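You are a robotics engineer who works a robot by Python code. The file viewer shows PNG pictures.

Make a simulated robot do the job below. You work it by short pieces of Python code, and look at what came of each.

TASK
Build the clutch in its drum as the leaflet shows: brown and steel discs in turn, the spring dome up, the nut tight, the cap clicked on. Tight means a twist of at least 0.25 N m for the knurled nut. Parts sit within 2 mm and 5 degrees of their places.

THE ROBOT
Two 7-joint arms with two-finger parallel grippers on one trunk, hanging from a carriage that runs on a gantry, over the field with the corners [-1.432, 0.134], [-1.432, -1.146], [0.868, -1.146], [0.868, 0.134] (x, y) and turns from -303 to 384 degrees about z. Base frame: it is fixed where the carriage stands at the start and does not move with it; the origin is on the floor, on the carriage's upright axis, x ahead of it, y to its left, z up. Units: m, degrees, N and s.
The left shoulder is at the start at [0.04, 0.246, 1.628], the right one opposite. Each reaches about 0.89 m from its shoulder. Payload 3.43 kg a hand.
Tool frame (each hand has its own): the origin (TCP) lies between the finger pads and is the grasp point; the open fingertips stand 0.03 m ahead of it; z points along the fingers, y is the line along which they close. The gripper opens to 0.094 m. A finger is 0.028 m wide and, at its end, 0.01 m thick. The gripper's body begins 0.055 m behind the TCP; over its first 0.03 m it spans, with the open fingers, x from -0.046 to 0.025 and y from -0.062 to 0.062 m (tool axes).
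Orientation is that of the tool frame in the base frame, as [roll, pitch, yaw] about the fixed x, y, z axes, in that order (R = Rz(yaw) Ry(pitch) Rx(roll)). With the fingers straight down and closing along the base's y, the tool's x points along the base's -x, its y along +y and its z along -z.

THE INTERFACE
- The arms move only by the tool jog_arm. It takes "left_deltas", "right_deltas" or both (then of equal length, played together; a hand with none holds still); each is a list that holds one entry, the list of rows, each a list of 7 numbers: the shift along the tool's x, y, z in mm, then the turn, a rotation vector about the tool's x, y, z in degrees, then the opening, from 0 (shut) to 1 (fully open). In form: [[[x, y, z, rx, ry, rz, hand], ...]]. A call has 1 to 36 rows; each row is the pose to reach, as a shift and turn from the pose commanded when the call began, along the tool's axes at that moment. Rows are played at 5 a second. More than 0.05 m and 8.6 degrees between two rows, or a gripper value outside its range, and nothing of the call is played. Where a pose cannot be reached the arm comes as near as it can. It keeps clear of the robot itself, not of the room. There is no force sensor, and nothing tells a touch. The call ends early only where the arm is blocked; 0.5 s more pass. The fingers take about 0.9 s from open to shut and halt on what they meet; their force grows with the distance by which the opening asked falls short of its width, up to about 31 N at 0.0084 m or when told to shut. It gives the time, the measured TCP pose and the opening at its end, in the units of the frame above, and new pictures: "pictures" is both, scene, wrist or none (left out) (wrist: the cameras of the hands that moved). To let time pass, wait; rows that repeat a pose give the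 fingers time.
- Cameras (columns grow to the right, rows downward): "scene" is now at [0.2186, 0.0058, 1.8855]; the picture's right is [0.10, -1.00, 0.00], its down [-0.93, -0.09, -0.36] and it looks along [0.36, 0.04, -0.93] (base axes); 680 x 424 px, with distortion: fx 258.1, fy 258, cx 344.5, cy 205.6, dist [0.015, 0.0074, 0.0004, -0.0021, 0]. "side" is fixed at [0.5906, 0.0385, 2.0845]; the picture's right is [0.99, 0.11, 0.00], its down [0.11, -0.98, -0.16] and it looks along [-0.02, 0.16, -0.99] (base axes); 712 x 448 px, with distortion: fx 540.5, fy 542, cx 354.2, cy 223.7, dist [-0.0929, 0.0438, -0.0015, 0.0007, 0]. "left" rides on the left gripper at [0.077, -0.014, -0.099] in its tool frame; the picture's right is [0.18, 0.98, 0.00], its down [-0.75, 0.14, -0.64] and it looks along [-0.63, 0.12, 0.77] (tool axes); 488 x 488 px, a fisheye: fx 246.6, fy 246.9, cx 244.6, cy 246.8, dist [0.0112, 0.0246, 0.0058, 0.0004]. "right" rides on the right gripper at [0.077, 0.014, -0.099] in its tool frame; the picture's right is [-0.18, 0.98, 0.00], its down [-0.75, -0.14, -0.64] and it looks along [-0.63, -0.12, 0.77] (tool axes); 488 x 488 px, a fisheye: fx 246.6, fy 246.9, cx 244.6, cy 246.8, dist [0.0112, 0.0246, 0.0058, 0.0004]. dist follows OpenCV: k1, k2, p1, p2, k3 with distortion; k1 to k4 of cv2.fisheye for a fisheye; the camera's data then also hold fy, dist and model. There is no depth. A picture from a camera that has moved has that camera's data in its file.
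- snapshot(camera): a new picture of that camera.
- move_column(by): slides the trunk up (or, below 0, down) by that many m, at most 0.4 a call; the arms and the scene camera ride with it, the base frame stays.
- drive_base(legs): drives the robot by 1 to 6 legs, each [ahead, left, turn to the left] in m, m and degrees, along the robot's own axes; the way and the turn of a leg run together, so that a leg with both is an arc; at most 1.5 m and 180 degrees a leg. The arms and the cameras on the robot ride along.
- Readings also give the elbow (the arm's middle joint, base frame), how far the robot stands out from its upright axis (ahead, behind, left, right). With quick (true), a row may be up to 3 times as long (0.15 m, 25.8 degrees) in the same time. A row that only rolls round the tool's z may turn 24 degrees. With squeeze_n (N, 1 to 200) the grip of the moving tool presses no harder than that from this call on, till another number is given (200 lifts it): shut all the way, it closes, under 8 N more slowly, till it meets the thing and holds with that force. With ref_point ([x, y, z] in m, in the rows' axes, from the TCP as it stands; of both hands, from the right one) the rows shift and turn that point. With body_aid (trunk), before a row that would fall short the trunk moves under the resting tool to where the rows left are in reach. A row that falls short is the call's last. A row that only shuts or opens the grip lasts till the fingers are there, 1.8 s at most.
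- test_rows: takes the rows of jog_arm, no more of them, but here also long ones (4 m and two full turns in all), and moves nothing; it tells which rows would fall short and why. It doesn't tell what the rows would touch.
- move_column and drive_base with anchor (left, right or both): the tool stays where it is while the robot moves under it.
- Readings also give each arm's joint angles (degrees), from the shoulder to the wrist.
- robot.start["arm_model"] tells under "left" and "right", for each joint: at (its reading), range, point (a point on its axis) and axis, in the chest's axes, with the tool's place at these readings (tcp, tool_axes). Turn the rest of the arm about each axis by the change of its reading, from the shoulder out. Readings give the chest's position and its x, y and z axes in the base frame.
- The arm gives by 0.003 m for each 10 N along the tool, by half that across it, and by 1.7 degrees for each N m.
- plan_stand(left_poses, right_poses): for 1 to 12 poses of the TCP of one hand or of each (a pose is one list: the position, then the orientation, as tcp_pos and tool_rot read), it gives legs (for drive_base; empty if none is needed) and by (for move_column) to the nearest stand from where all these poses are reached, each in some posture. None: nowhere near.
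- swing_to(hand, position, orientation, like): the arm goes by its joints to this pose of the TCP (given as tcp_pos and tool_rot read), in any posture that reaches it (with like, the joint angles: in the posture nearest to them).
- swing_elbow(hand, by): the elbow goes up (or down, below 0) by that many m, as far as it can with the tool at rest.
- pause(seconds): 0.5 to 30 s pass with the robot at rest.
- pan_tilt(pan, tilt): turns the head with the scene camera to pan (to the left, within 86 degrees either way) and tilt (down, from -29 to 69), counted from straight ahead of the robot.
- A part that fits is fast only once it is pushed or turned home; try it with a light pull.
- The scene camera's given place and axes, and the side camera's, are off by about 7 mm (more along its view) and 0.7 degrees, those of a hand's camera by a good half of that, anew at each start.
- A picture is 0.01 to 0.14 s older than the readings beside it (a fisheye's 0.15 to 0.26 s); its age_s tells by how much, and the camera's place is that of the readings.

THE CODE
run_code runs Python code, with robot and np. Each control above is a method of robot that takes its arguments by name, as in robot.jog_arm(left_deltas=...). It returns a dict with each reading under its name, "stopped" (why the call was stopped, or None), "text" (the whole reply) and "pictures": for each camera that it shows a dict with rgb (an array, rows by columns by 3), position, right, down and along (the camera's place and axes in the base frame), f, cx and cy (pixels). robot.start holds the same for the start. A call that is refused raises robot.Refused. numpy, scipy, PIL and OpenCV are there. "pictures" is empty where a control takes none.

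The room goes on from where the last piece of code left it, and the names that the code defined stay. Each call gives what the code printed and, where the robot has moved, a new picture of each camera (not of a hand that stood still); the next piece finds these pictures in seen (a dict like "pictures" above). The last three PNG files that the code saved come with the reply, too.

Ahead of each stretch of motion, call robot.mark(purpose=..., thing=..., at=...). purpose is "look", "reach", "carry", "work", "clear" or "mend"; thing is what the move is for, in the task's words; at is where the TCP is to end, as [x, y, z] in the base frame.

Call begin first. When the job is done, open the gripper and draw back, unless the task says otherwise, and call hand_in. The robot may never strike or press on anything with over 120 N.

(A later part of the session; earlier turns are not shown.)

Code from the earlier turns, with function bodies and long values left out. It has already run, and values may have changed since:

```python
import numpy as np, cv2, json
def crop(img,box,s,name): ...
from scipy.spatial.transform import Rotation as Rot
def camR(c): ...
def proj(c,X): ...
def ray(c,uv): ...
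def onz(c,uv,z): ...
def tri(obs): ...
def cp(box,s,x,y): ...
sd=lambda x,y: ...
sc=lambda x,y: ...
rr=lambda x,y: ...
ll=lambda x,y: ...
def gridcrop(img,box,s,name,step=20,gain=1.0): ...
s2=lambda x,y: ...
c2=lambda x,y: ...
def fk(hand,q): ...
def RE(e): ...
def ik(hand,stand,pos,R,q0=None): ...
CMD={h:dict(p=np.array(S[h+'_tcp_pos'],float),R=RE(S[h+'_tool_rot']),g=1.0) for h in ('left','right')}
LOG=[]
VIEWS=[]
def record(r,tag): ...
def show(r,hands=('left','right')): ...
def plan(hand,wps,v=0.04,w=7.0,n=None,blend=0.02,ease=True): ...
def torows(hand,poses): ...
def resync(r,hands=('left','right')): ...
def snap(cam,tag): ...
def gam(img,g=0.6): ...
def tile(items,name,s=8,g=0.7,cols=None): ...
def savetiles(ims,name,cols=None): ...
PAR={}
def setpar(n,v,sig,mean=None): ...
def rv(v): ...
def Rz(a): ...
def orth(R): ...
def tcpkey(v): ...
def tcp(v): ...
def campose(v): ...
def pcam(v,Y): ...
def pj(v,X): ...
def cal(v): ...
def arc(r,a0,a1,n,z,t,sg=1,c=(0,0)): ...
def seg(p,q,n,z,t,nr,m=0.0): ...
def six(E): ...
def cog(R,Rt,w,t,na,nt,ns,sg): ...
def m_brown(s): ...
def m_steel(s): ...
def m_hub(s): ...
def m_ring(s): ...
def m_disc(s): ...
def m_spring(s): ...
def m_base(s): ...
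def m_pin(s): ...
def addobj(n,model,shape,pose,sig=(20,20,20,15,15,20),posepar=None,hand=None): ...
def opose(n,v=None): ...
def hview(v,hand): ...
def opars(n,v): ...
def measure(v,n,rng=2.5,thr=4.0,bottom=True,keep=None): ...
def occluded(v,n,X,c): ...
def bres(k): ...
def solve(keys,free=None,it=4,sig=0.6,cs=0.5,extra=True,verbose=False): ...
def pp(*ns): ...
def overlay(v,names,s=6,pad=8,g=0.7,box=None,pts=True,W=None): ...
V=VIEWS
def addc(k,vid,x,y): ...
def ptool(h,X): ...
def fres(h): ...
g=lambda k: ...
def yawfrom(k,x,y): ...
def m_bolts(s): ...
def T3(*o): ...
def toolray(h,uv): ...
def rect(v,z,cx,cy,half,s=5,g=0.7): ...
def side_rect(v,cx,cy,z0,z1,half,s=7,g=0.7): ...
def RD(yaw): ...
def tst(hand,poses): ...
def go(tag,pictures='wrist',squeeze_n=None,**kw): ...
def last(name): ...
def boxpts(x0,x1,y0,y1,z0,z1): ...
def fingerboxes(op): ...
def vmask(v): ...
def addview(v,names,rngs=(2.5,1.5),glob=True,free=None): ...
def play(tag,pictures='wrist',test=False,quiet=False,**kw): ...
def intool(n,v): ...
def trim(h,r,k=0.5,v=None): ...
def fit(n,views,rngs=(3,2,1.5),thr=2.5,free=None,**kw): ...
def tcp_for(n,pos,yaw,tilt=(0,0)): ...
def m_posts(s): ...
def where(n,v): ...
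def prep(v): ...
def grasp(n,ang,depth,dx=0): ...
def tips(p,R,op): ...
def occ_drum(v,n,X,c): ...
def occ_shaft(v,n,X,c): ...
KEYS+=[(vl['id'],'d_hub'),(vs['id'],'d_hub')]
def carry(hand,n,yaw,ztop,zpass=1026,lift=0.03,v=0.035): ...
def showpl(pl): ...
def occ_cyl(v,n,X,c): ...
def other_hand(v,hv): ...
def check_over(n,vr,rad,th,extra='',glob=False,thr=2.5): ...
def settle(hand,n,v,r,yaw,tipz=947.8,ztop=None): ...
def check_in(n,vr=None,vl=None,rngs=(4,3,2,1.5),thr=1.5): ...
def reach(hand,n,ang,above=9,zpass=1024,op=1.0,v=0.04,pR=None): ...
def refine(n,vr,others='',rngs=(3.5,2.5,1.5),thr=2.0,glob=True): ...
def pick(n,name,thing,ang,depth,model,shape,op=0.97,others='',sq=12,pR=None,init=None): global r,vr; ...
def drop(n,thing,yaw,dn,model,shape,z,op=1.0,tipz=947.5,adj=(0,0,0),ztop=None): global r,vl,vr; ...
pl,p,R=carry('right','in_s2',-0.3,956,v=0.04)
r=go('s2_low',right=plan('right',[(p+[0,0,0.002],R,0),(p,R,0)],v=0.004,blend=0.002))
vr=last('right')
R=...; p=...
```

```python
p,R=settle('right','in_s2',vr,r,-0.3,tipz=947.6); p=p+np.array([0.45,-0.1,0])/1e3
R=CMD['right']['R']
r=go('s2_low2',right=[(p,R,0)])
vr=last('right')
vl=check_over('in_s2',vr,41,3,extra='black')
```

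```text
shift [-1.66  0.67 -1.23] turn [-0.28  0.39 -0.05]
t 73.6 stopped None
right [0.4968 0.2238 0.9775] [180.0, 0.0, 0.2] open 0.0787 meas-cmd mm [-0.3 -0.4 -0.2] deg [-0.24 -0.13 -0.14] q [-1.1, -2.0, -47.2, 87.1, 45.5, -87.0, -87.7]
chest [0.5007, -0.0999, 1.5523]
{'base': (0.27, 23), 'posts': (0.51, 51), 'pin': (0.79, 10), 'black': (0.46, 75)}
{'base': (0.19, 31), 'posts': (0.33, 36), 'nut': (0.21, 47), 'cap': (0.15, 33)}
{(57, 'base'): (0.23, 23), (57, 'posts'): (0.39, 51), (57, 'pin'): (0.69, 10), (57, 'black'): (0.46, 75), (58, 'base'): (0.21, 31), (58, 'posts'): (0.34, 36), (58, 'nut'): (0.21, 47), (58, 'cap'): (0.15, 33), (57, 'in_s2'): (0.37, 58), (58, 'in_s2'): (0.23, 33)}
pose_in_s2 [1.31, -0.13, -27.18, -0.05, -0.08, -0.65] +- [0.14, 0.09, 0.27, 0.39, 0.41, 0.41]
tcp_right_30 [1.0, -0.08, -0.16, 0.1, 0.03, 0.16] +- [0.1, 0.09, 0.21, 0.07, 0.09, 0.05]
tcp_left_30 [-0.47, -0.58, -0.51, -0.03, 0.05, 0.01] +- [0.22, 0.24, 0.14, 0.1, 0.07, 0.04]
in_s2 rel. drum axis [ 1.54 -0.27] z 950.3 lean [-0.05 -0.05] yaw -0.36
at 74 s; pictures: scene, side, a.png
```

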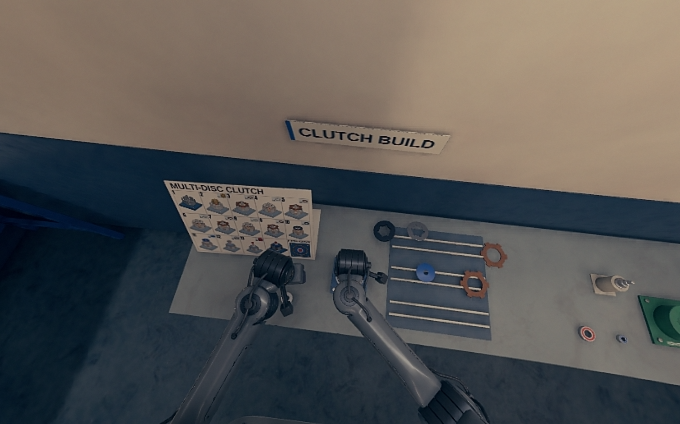

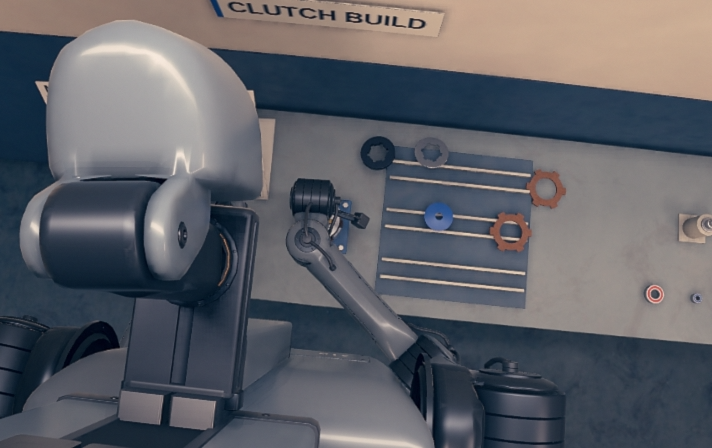

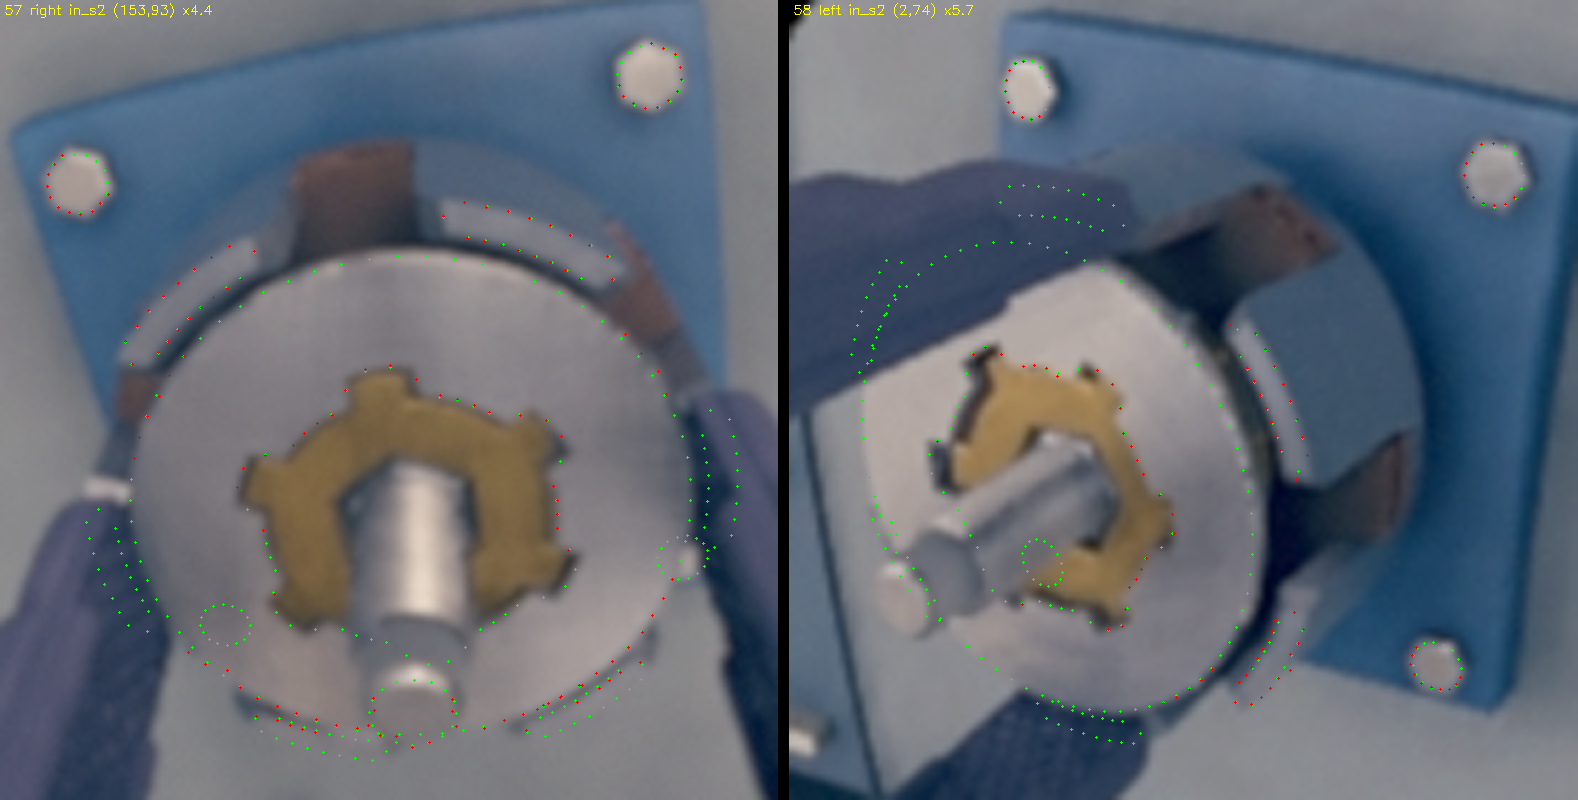

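```python
p=CMD['right']['p']+np.array([-1.5,0.25,0.0])/1e3; R=CMD['right']['R']
r=go('s2_low3',right=[(p,R,0)])
vr=last('right')
vl=check_over('in_s2',vr,41,3,extra='black')
```

```text
t 73.9 stopped None
right [0.497  0.2245 0.9783] [180.0, 0.0, 0.2] open 0.0787 meas-cmd mm [1.4 0.1 0.6] deg [-0.24 -0.13 -0.14] q [-1.0, -2.2, -47.1, 87.0, 45.4, -87.0, -87.7]
chest [0.5007, -0.0998, 1.5523]
{'base': (0.29, 23), 'posts': (0.44, 48), 'pin': (0.69, 10), 'black': (0.48, 73)}
{'base': (0.17, 31), 'posts': (0.39, 36), 'nut': (0.21, 47), 'cap': (0.17, 33)}
{(59, 'base'): (0.28, 23), (59, 'posts'): (0.4, 48), (59, 'pin'): (0.74, 10), (59, 'black'): (0.47, 73), (60, 'base'): (0.18, 31), (60, 'posts'): (0.4, 36), (60, 'nut'): (0.21, 47), (60, 'cap'): (0.17, 33), (59, 'in_s2'): (0.39, 58), (60, 'in_s2'): (0.23, 35)}
pose_in_s2 [1.19, -0.11, -27.04, -0.29, -0.84, -0.87] +- [0.14, 0.09, 0.27, 0.39, 0.4, 0.39]
tcp_right_31 [0.36, -0.15, -0.7, 0.03, 0.03, 0.16] +- [0.11, 0.1, 0.22, 0.07, 0.09, 0.05]
tcp_left_31 [-0.32, -0.66, -0.49, -0.03, 0.01, 0.0] +- [0.22, 0.24, 0.14, 0.1, 0.07, 0.04]
in_s2 rel. drum axis [0.78 0.36] z 950.6 lean [-0.81  0.25] yaw -0.58
at 74 s; pictures: scene, side, a.png
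```

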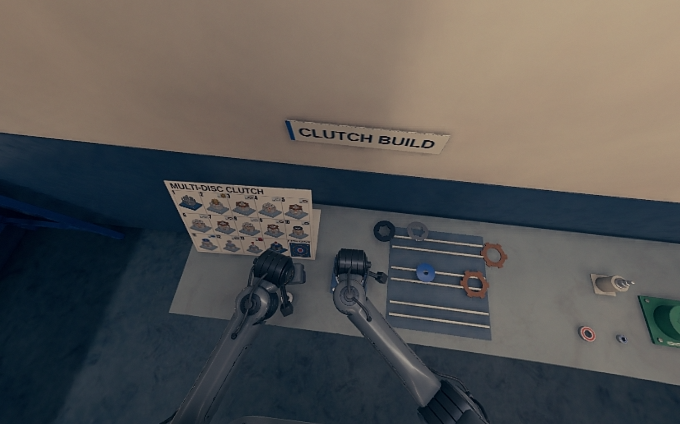

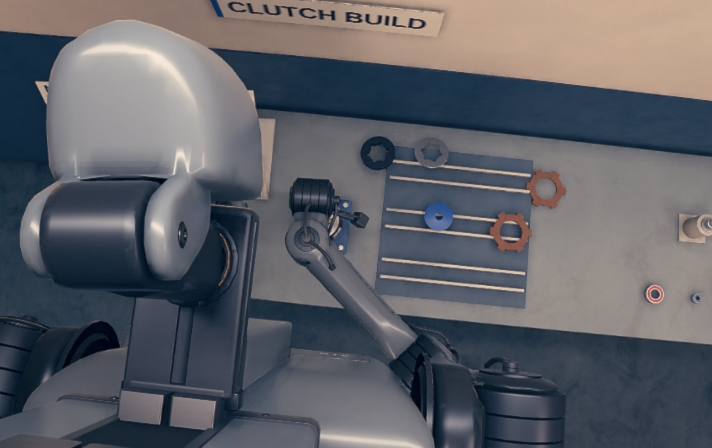

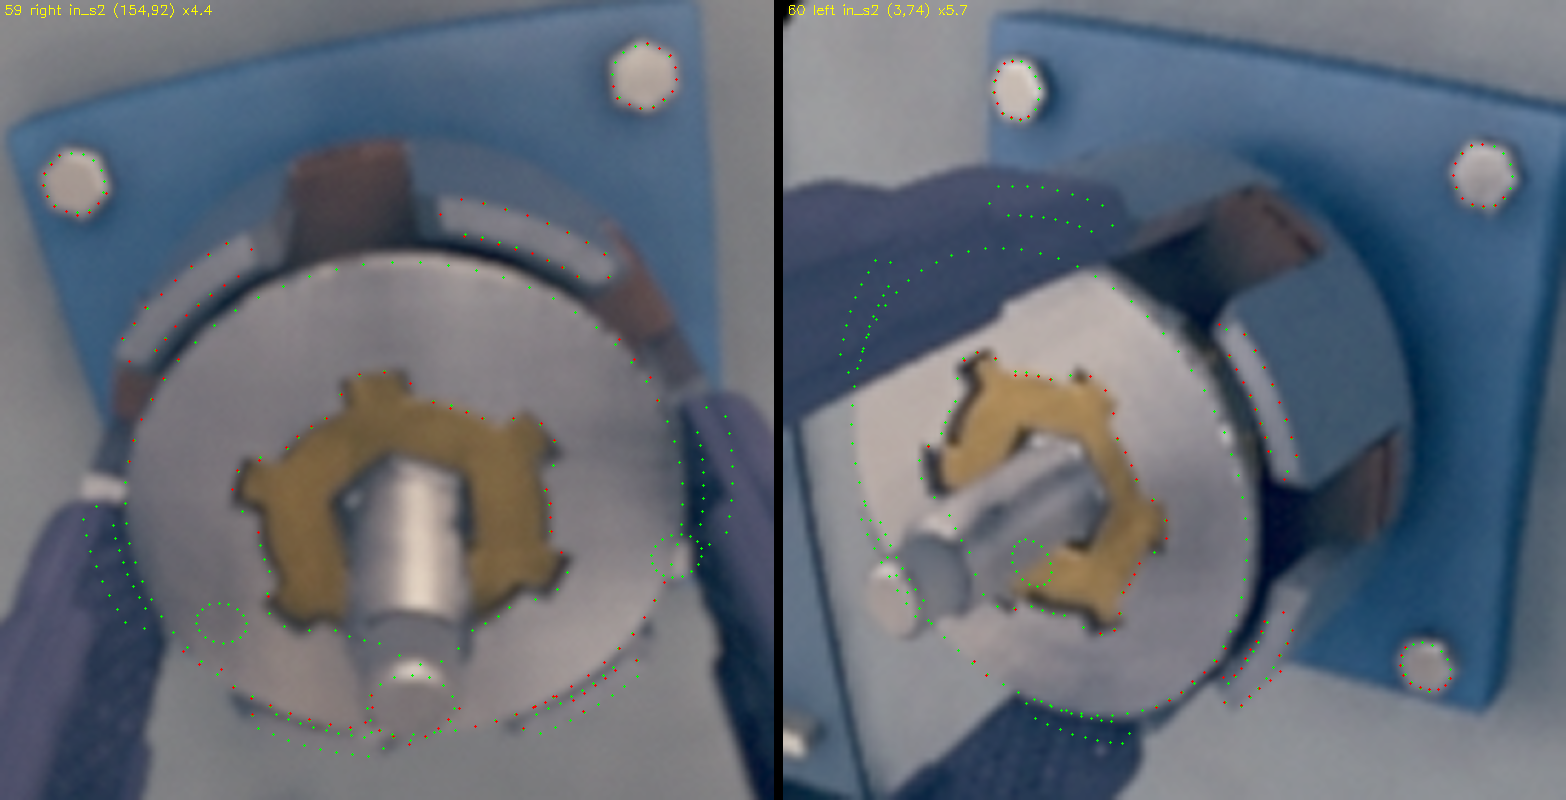

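```python
KEYS[:]=[k for k in KEYS if not(k[1]=='pin' and k[0]>=30) and k[0] not in (55,56,57,58,59,60)]
p=CMD['right']['p']+np.array([-0.4,-0.2,-0.2])/1e3; R=CMD['right']['R']
r=go('s2_rel',right=[(p,R,0),(p,R,0.96)])
B=PAR['pose_base']
addobj('d_s2',m_steel,'s_steel',[B[0],B[1],928,0,0,0],sig=(.7,.7,5,3,3,2))
vr,vl=check_in('d_s2',rngs=(3,2,1.5))
```

```text
t 74.8 stopped None
right [0.4958 0.2249 0.9784] [179.9, 0.2, 0.5] open 0.0909 meas-cmd mm [0.6 0.7 0.9] deg [-0.34  0.07  0.16] q [-1.2, -2.5, -46.5, 86.9, 45.0, -86.8, -88.1]
chest [0.5006, -0.0996, 1.5522]
d_s2 {62: (0.41, 57), 63: (0.45, 45)}
pose_d_s2 [497.91, 224.42, 928.83, -0.07, 0.14, 0.21] +- [0.1, 0.1, 0.14, 0.34, 0.33, 0.51]
at 75 s; pictures: scene, right, side, b.png
```

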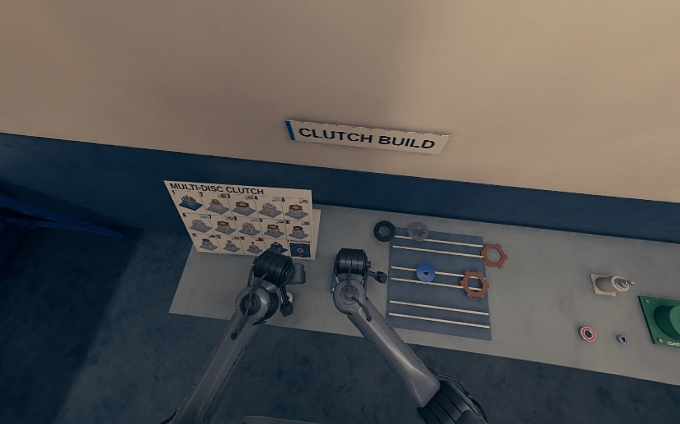

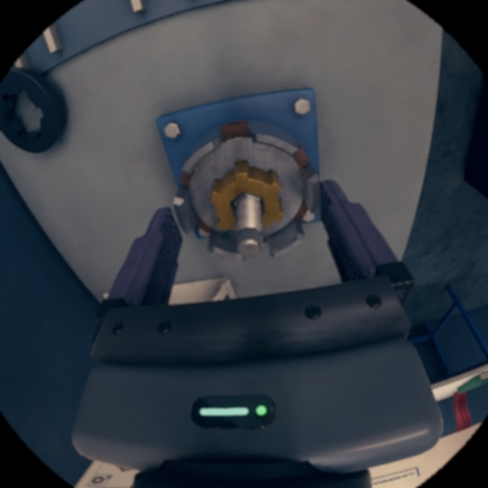

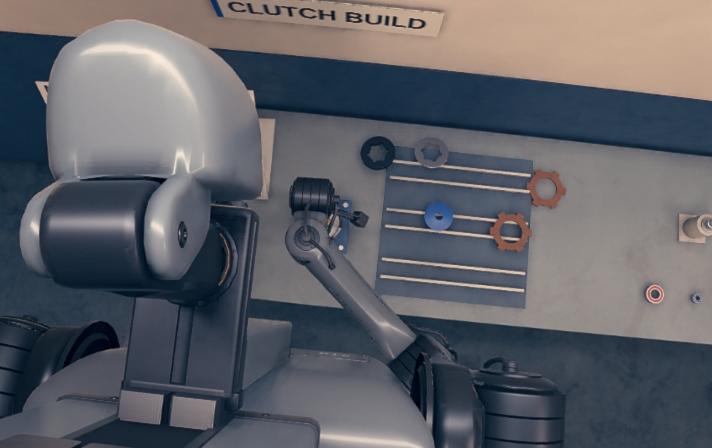

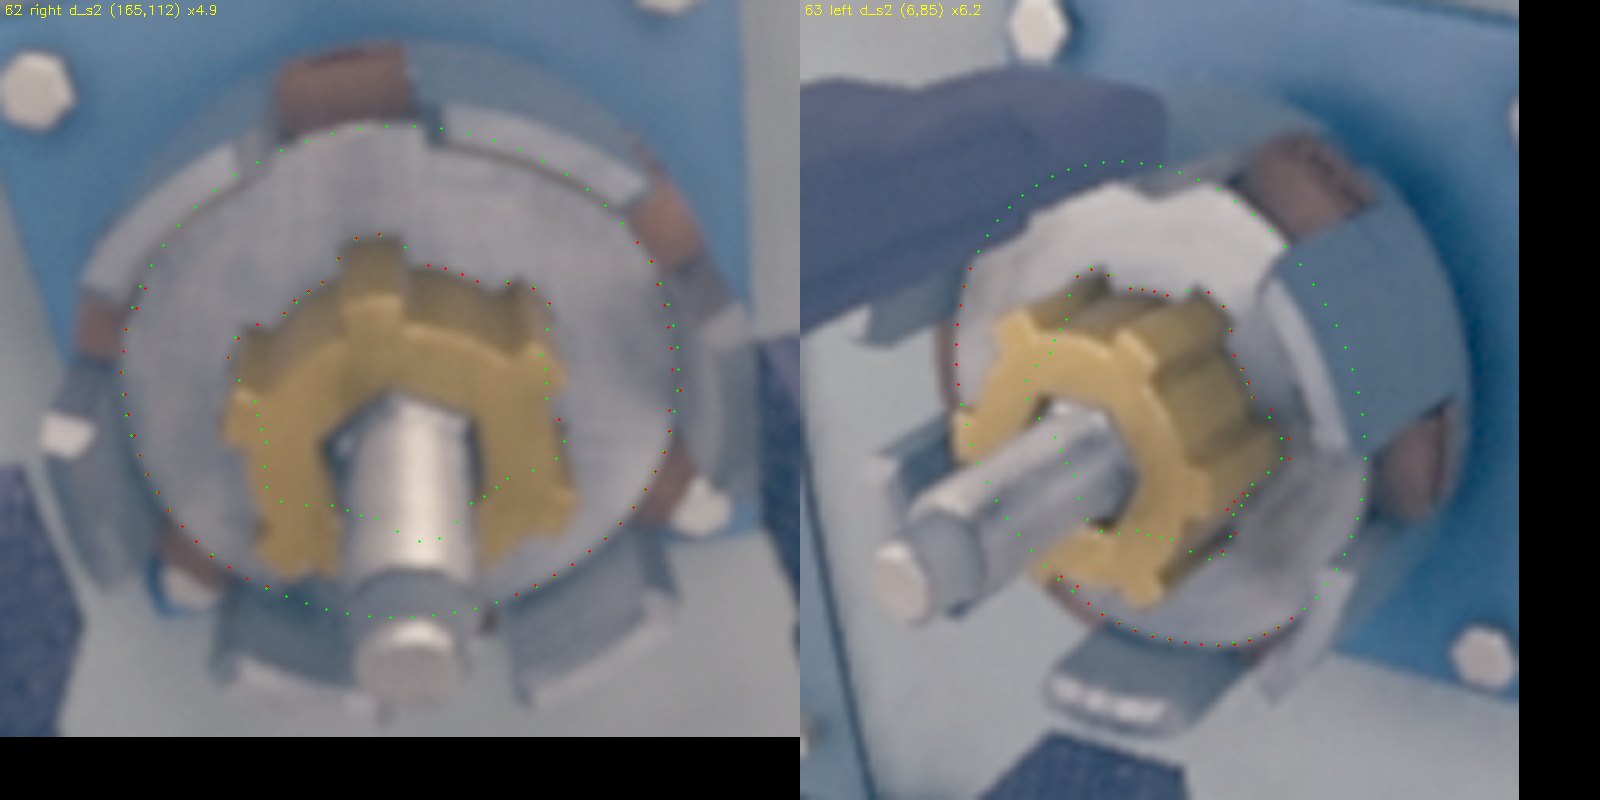

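```python
def trim(h,r,k=0.5,v=None,kr=0.4):
    p=np.array(r[h+'_tcp_pos']); R=RE(r[h+'_tool_rot'])
    if v is not None: p,R=tcp(v); p=p/1e3
    CMD[h]['p']=CMD[h]['p']+k*(p-CMD[h]['p'])
    CMD[h]['R']=Rot.from_rotvec(kr*Rot.from_matrix(R@CMD[h]['R'].T).as_rotvec()).as_matrix()@CMD[h]['R']
trim('right',r,0.6,vr,0.6)
setpar('pose_brownC',PAR['pose_brownC']*[1,1,1,0,0,1],(20,20,20,.2,.2,20))
pg,Rg=grasp('brownC',0,3.8); print(tips(pg,Rg,94))
pl,p,R=reach('right','brownC',0,op=1.0,above=10,v=0.045)
robot.mark(purpose='reach',thing='third brown disc',at=list(p))
r=go('preBC',right=pl)
vr=last('right'); refine('brownC',vr,'brownD')
```

```text
[[935.  203.7 892.9]
 [907.  202.3 892.9]
 [935.4 194.2 892.9]
 [907.5 192.8 892.9]
 [930.4 297.6 892.9]
 [902.5 296.2 892.9]
 [930.  307.  892.9]
 [902.  305.7 892.9]]
t 78.1 stopped None
right [0.9184 0.2491 0.9348] [180.0, 0.0, 2.9] open 0.0936 meas-cmd mm [-0.3 -0.8 -1.9] deg [-0.   -0.    0.13] q [-1.8, -5.6, 29.7, 85.4, 23.6, -80.3, -145.4]
chest [0.5007, -0.0992, 1.5525]
{'brownC': (0.33, 89), 'brownD': (0.25, 86)}
pose_brownC [918.67, 249.84, 896.79, 0.08, 0.13, 2.94] +- [0.36, 0.34, 0.5, 0.14, 0.14, 0.14]
s_brown [25.25, 40.24, 47.33, 8.49, 3.81] +- [0.03, 0.04, 0.05, 0.04, 0.13]
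tcp_right_33 [-0.26, -0.05, -0.21, -0.0, -0.0, 0.04] +- [0.35, 0.33, 0.34, 0.09, 0.1, 0.08]
mount_right [4.41, -1.01, -1.28, -0.21, -0.63, 0.01] +- [0.24, 0.21, 0.43, 0.04, 0.04, 0.05]
in tool [0.72, 0.42, -38.2, 0.09, 0.13, 0.0]
at 78 s; pictures: scene, right, side, a.png
```

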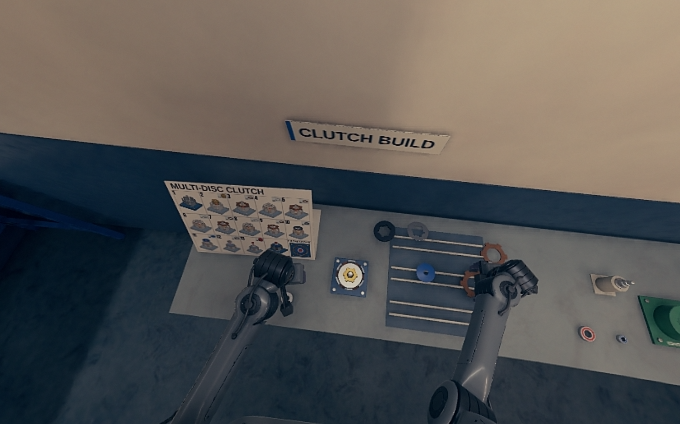

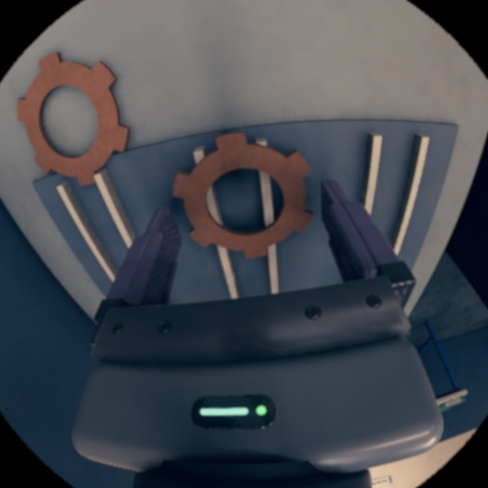

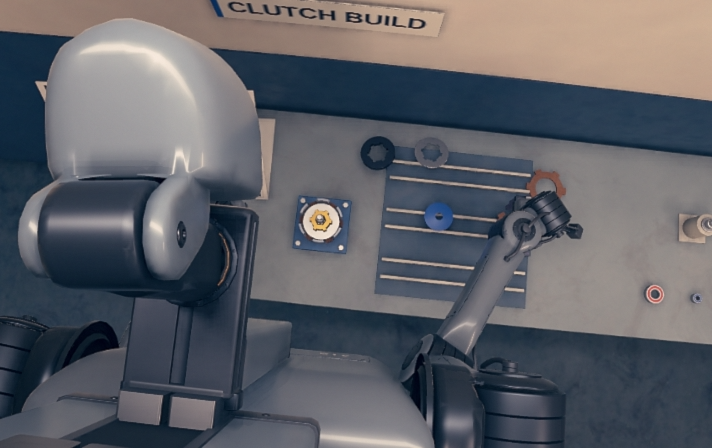

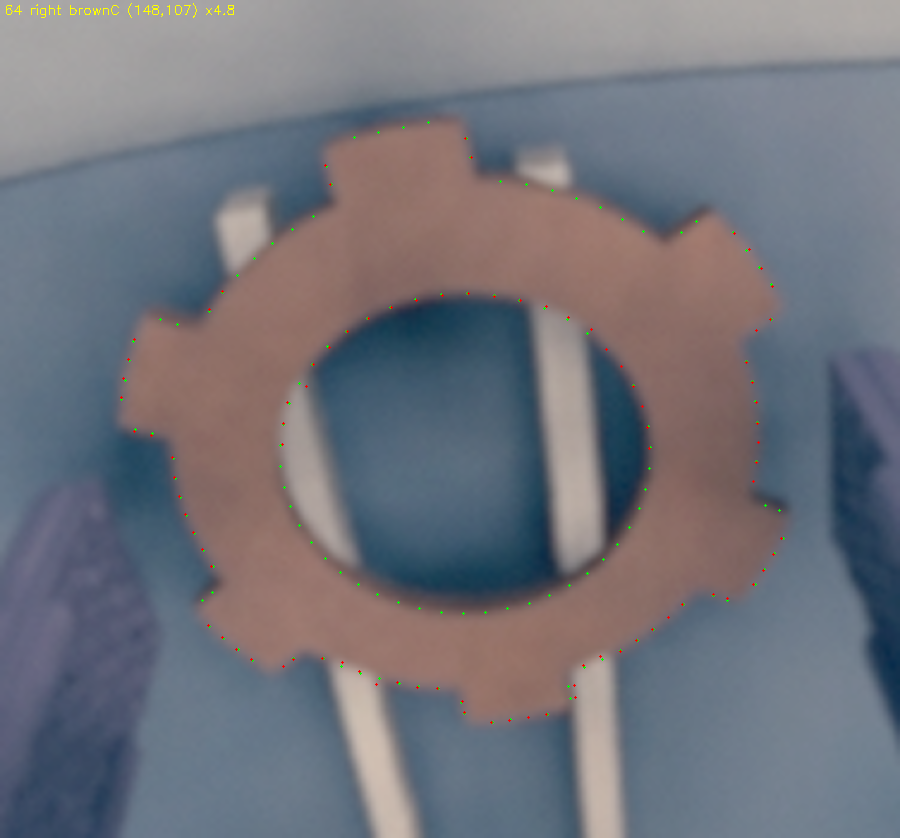

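```python
pick('brownC','in_b3','third brown disc',0,3.9,m_brown,'s_brown',op=0.97,others='brownD')
q=PAR['pose_in_b3']; assert 0.079<r['right_opening']<0.083 and -28<q[2]<-24 and abs(q[0])<1.5
trim('right',r,0.7,vr)
pl,p,R=carry('right','in_b3',0,957,v=0.04)
robot.mark(purpose='carry',thing='third brown disc',at=list(p))
r=go('b3_over',right=pl)
vr=last('right')
fit('in_b3',[vr],rngs=(3,2))
vl=check_over('in_b3',vr,48,4,extra='black')
```

```text
t 84.2 stopped None
right [0.9179 0.2504 0.9225] [180.0, 0.0, 2.9] open 0.0802 meas-cmd mm [-0.8  0.6 -0.4] deg [-0.08 -0.13 -0.04] q [-0.2, -6.5, 31.3, 82.5, 26.5, -77.8, -149.5]
chest [0.5001, -0.0991, 1.5511]
{'brownD': (0.21, 91)}
in_b3 {65: (0.35, 72)}
pose_in_b3 [-0.06, -0.22, -25.34, 0.43, 0.02, -0.03] +- [0.18, 0.08, 0.34, 0.36, 0.35, 0.17]
t 87.7 stopped None
right [0.4989 0.2218 0.9834] [179.9, 0.2, 0.3] open 0.0801 meas-cmd mm [ 1.2 -2.7  1.1] deg [0.33 0.22 0.2 ] q [-0.4, -2.3, -48.3, 87.5, 53.0, -88.0, -94.1]
chest [0.5001, -0.0991, 1.5509]
in_b3 {66: (0.31, 67)}
pose_in_b3 [-0.09, -0.12, -25.96, 0.06, 0.28, -0.06] +- [0.18, 0.09, 0.36, 0.32, 0.38, 0.17]
{'base': (0.24, 23), 'posts': (0.21, 36), 'pin': (0.54, 11), 'black': (0.49, 79)}
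{'base': (0.2, 31), 'posts': (0.26, 32), 'nut': (0.15, 47), 'cap': (0.13, 33)}
{(66, 'base'): (0.24, 23), (66, 'posts'): (0.22, 36), (66, 'pin'): (0.52, 11), (66, 'black'): (0.46, 79), (67, 'base'): (0.21, 31), (67, 'posts'): (0.26, 32), (67, 'nut'): (0.15, 47), (67, 'cap'): (0.13, 33), (66, 'in_b3'): (0.31, 67), (67, 'in_b3'): (0.61, 33)}
pose_in_b3 [0.0, -0.12, -25.72, 0.15, 0.08, -0.13] +- [0.14, 0.09, 0.27, 0.28, 0.31, 0.17]
tcp_right_35 [-1.01, 0.82, 0.28, -0.1, 0.09, -0.01] +- [0.12, 0.09, 0.23, 0.06, 0.09, 0.05]
tcp_left_35 [-0.55, -0.53, -0.45, -0.06, 0.03, 0.03] +- [0.22, 0.24, 0.14, 0.1, 0.07, 0.04]
in_b3 rel. drum axis [-0.26 -1.26] z 958.3 lean [0.37 0.04] yaw 0.09
at 88 s; pictures: scene, right, side, a.png
```

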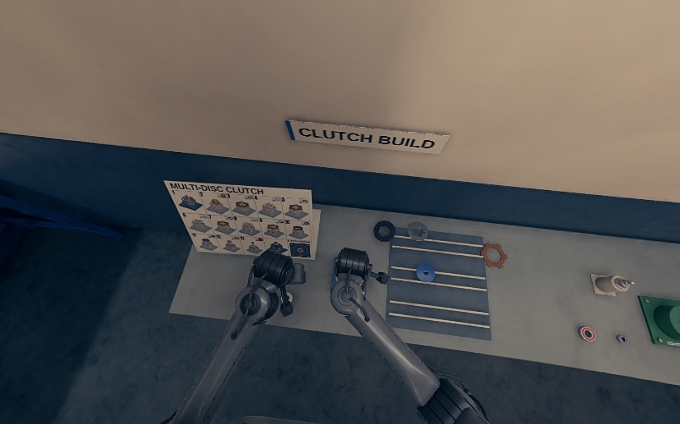

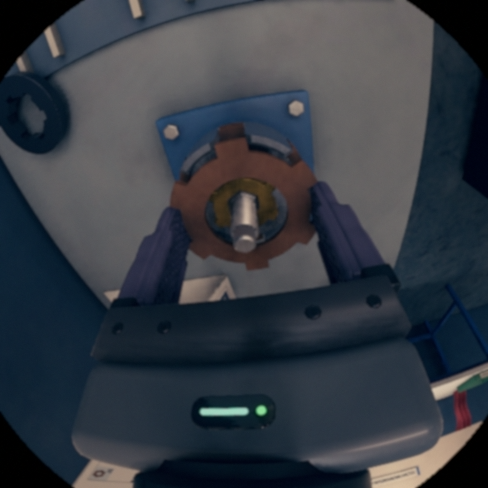

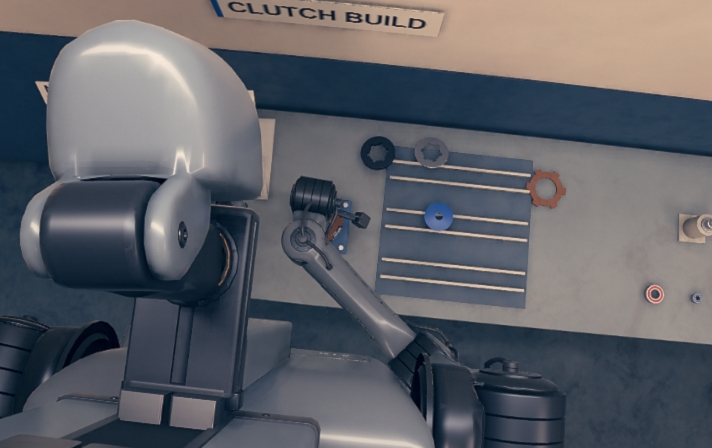

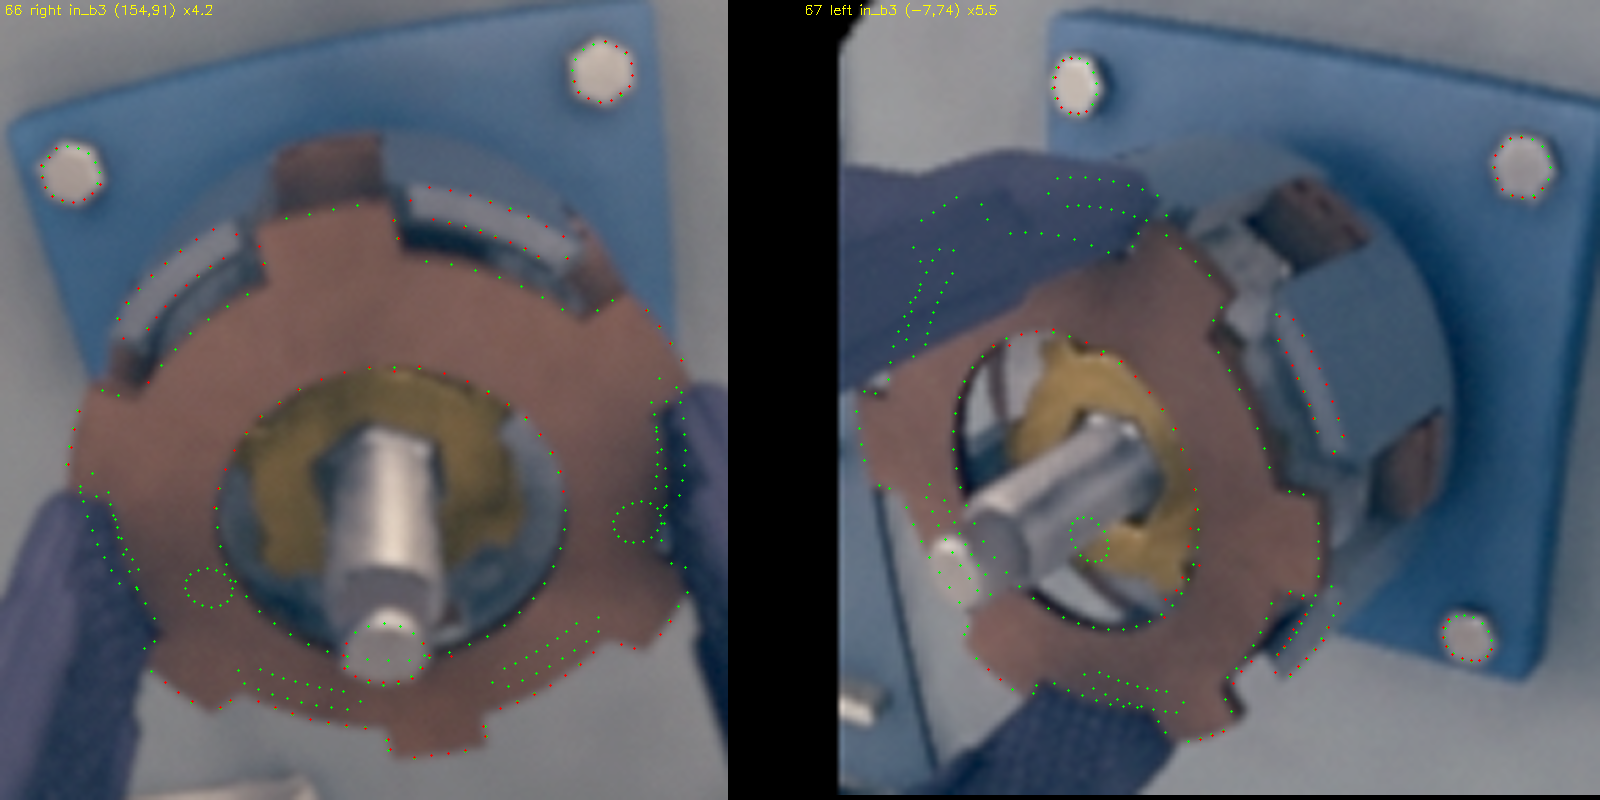

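```python
drop('in_b3','third brown disc',0,'d_b3',m_brown,'s_brown',932.7,adj=(0,-0.2,0))
```

```text
shift [ 0.09  1.24 -6.38] turn [ 0.18 -0.18  0.03]
t 89.4 stopped None
right [0.4986 0.226  0.9779] [180.0, -0.1, 0.2] open 0.094 meas-cmd mm [1.  1.9 0.3] deg [ 0.15 -0.02 -0.  ] q [-0.5, -3.2, -47.4, 85.8, 52.1, -86.8, -94.0]
chest [0.5001, -0.0989, 1.5509]
d_b3 {69: (0.79, 59), 70: (0.72, 36)}
pose_d_b3 [496.95, 223.71, 932.74, -1.55, 0.15, 0.48] +- [0.18, 0.14, 0.26, 0.57, 0.66, 0.32]
at 89 s; pictures: scene, right, side, b.png
```

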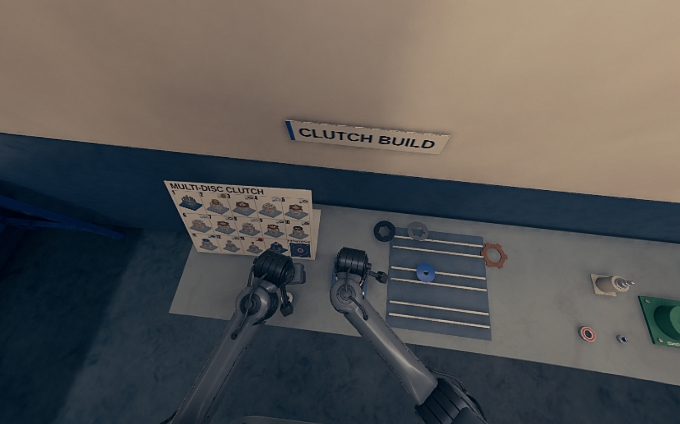

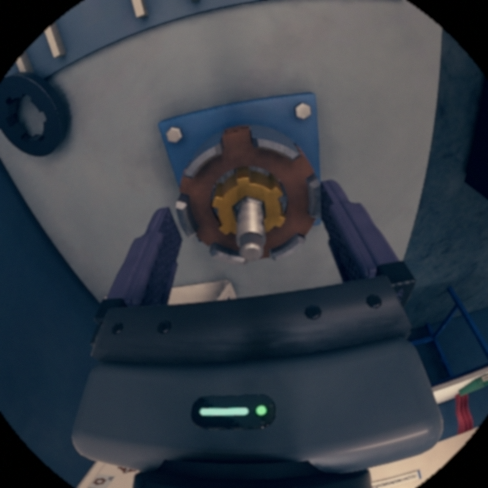

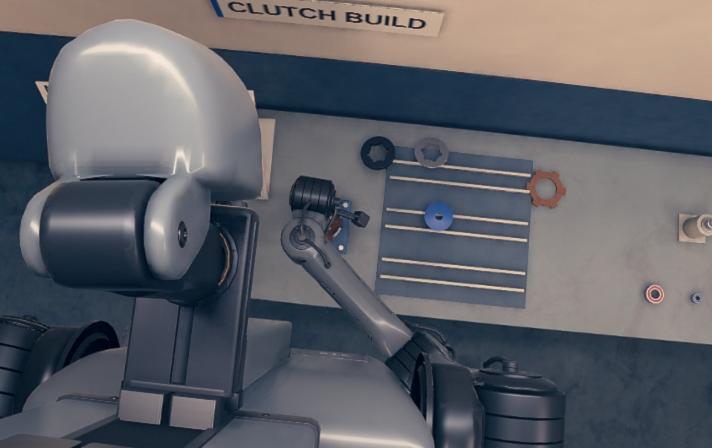

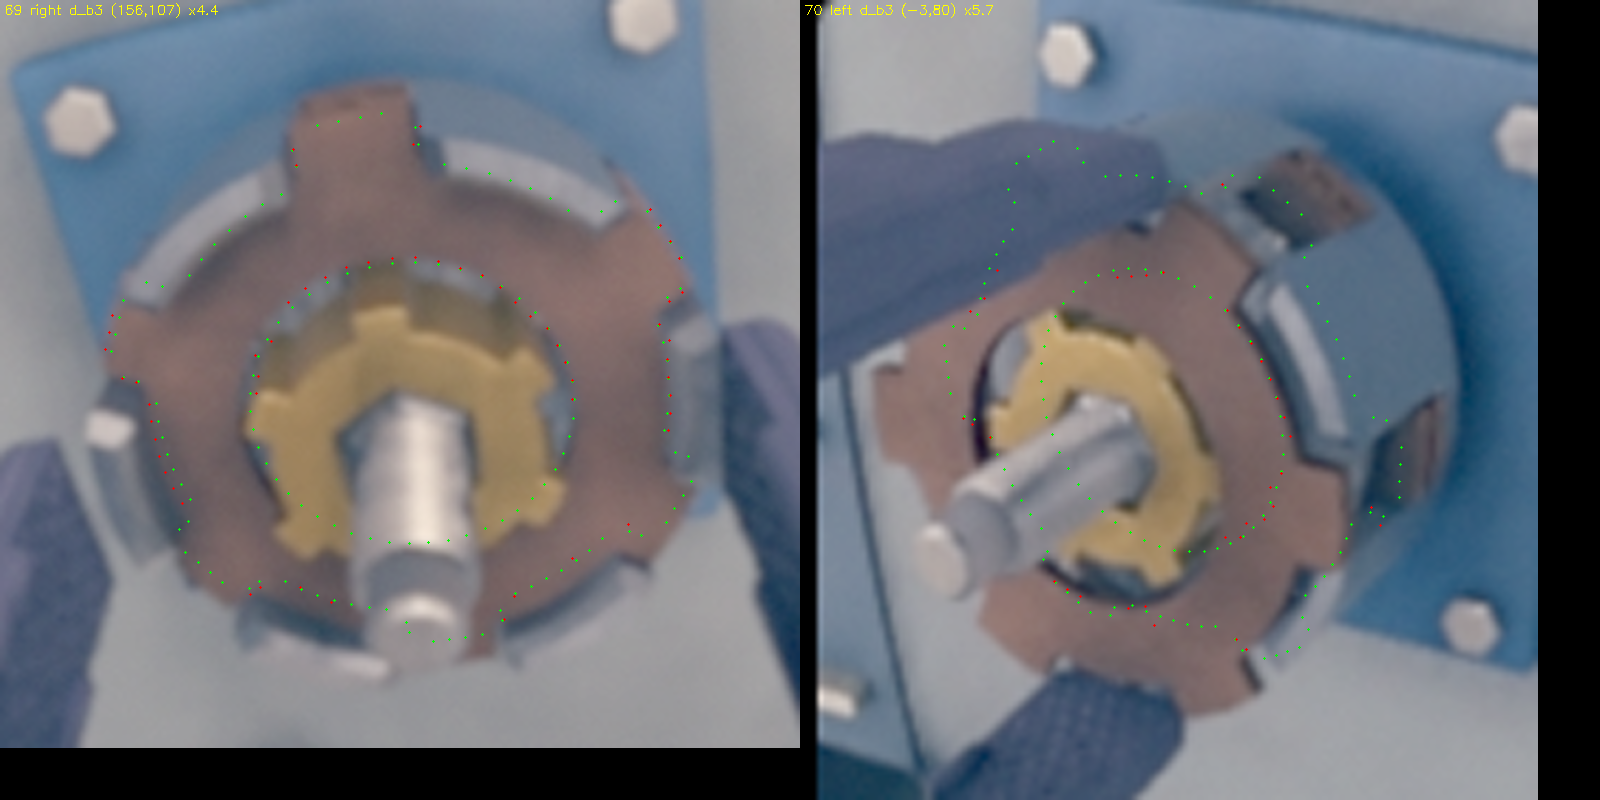

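```python
B=PAR['pose_base']
setpar('pose_d_b3',[B[0],B[1],932.7,0,0,0],(.7,.7,5,3,3,2))
vr,vl=check_in('d_b3',rngs=(3,2,1.5)); print(vr['age_s'],vl['age_s'])
```

```text
d_b3 {71: (0.79, 58), 72: (0.72, 33)}
pose_d_b3 [496.97, 223.69, 932.64, -1.91, -0.04, 0.6] +- [0.19, 0.15, 0.26, 0.58, 0.65, 0.35]
0.166 0.231
at 89 s; pictures: b.png
```

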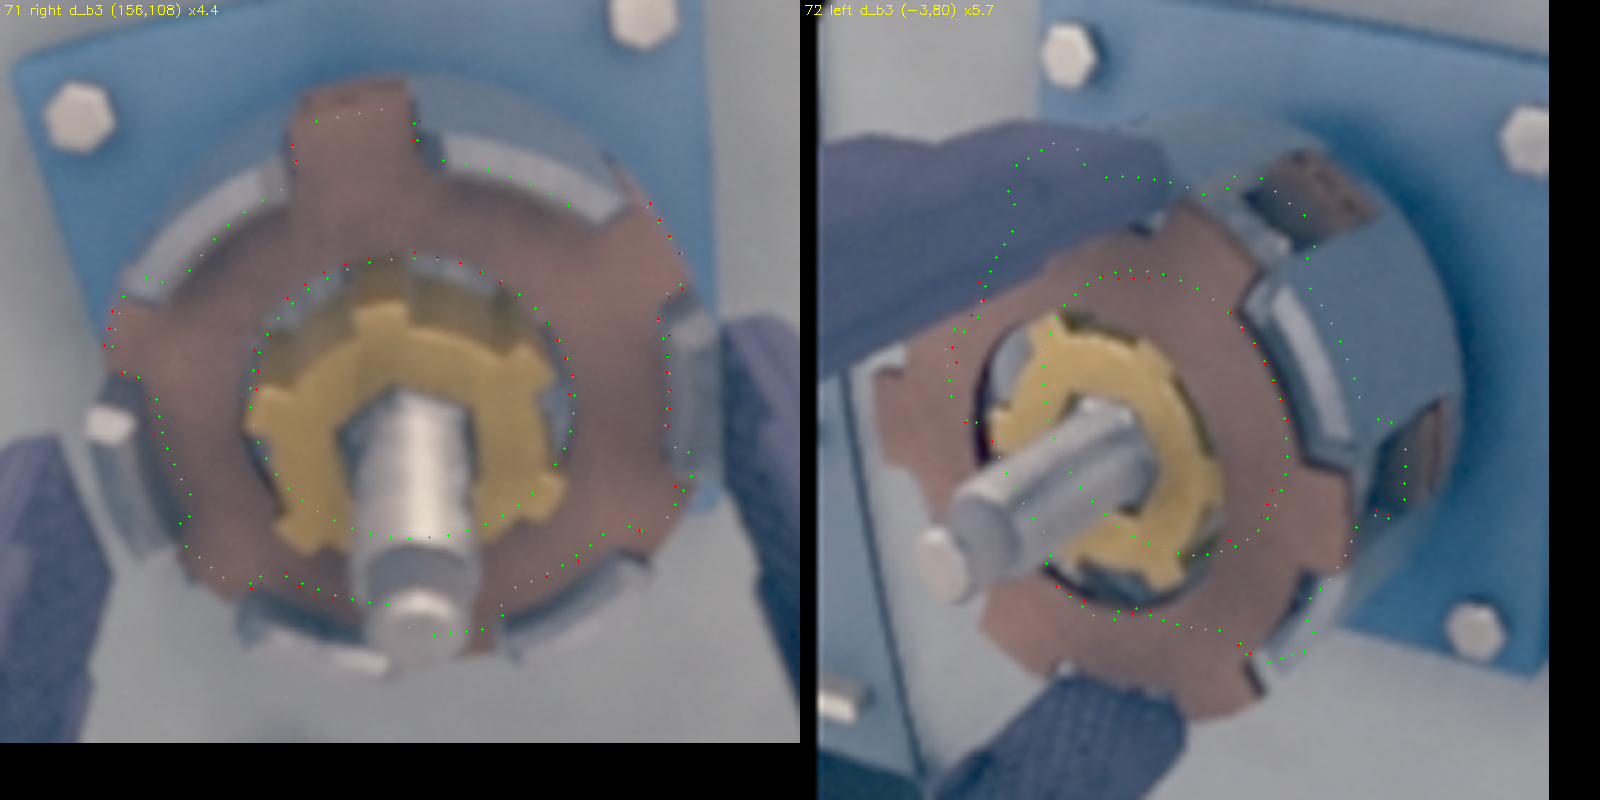

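```python
r=robot.pause(seconds=0.5); record(r,'pause')
setpar('pose_d_b3',[B[0],B[1],932.7,0,0,0],(.7,.7,5,3,3,2))
vr,vl=check_in('d_b3',rngs=(3,2,1.5))
```

```text
d_b3 {73: (0.58, 73), 74: (0.55, 49)}
pose_d_b3 [498.19, 224.08, 932.55, 0.32, 0.19, 0.03] +- [0.14, 0.11, 0.21, 0.37, 0.47, 0.27]
at 90 s; pictures: scene, side, b.png
```

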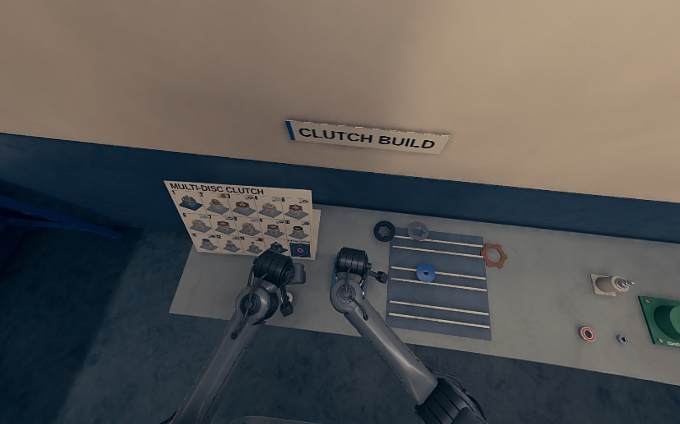

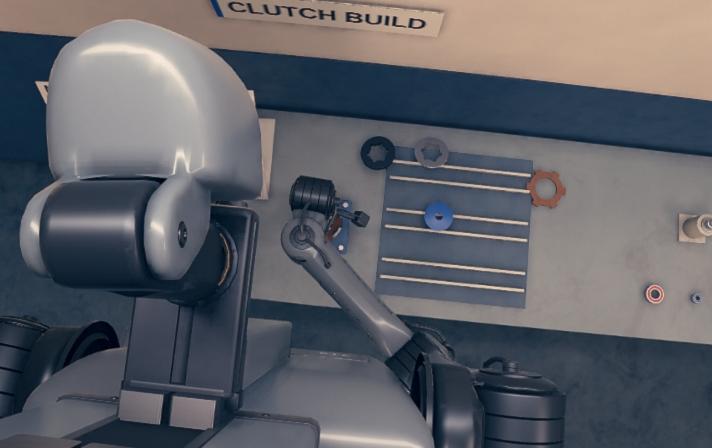

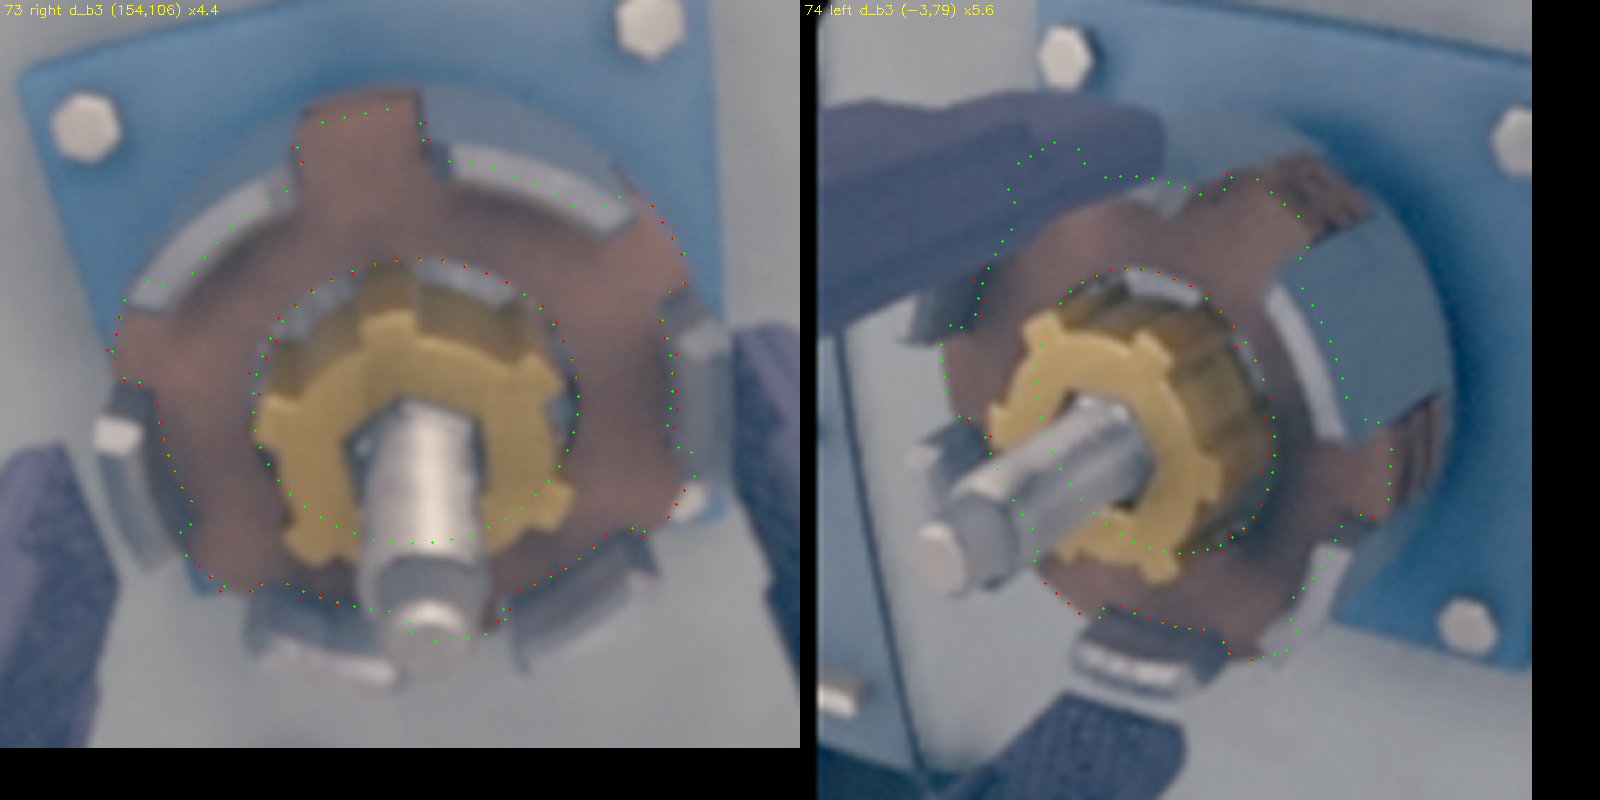

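```python
def edge_col(v,x,y0,y1):
    col=v['img'][0][y0:y1,x]; g=np.abs(np.gradient(col)); return (x,y0+g.argmax())
A=[];b=[]
for v,uv in [(V[3],edge_col(V[3],350,40,90)),(V[3],edge_col(V[3],550,60,110)),(V[7],edge_col(V[7],50,300,350)),(V[7],edge_col(V[7],455,250,310)),(V[10],edge_col(V[10],55,370,420))]:
    w=cal(v); d=ray(w,uv)[0]; n=np.array([-d[2],d[1]]); n/=np.linalg.norm(n); A.append(n); b.append(n@w['position'][1:])
s,*_=np.linalg.lstsq(np.array(A),np.array(b),rcond=None); print('wall stripe y,z',s,np.array(A)@s-b)
trim('right',r,0.6,vr,0.5)
c=PAR['pose_steelB']; print(c)
R=RD(-90); p=np.array([c[0],c[1],c[2]+30+13])/1e3
pl,p,R=reach('right','steelB',0,op=0.96,pR=(p,R),v=0.04); showpl(pl)
play('t',test=True,right=pl)
```

```text
wall stripe y,z [ 494.06070526 1148.75124858] [-0.68832611  0.73917784  0.22816728 -0.33585791  0.06977805]
[ 7.27558979e+02  4.15721901e+02  8.90144261e+02 -1.25476040e+01
 -1.87862109e-01 -9.45284694e+00]
[498. 225. 986.] r=1 [180.  -0.   0.] 1.0
[ 498.  225. 1009.] r=1 [180.  -0.   0.] 1.0
[ 508.  233. 1024.] r=14 [180.  -0.  -4.] 0.99
[ 525.  248. 1024.] r=36 [180.  -0. -10.] 0.98
[ 543.  262. 1024.] r=59 [180.  -0. -17.] 0.97
[ 560.  276. 1023.] r=81 [180.  -0. -24.] 0.96
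[ 577.  291. 1018.] r=104 [180.  -0. -31.] 0.96
[ 594.  305. 1013.] r=126 [180.  -0. -38.] 0.96
[ 612.  319. 1008.] r=149 [180.  -0. -44.] 0.96
[ 629.  334. 1002.] r=171 [180.  -0. -51.] 0.96
[646. 348. 997.] r=193 [180.  -0. -58.] 0.96
[663. 362. 992.] r=216 [180.  -0. -65.] 0.96
[681. 377. 987.] r=238 [180.  -0. -72.] 0.96
[698. 391. 982.] r=261 [180.  -0. -78.] 0.96
[715. 405. 977.] r=283 [180.  -0. -85.] 0.96
[727. 416. 964.] r=299 [180.   0. -90.] 0.96
[728. 416. 941.] r=299 [180.   0. -90.] 0.96
[728. 416. 933.] r=299 [180.   0. -90.] 0.96
every row is in reach
at 90 s; pictures: scene, side
```

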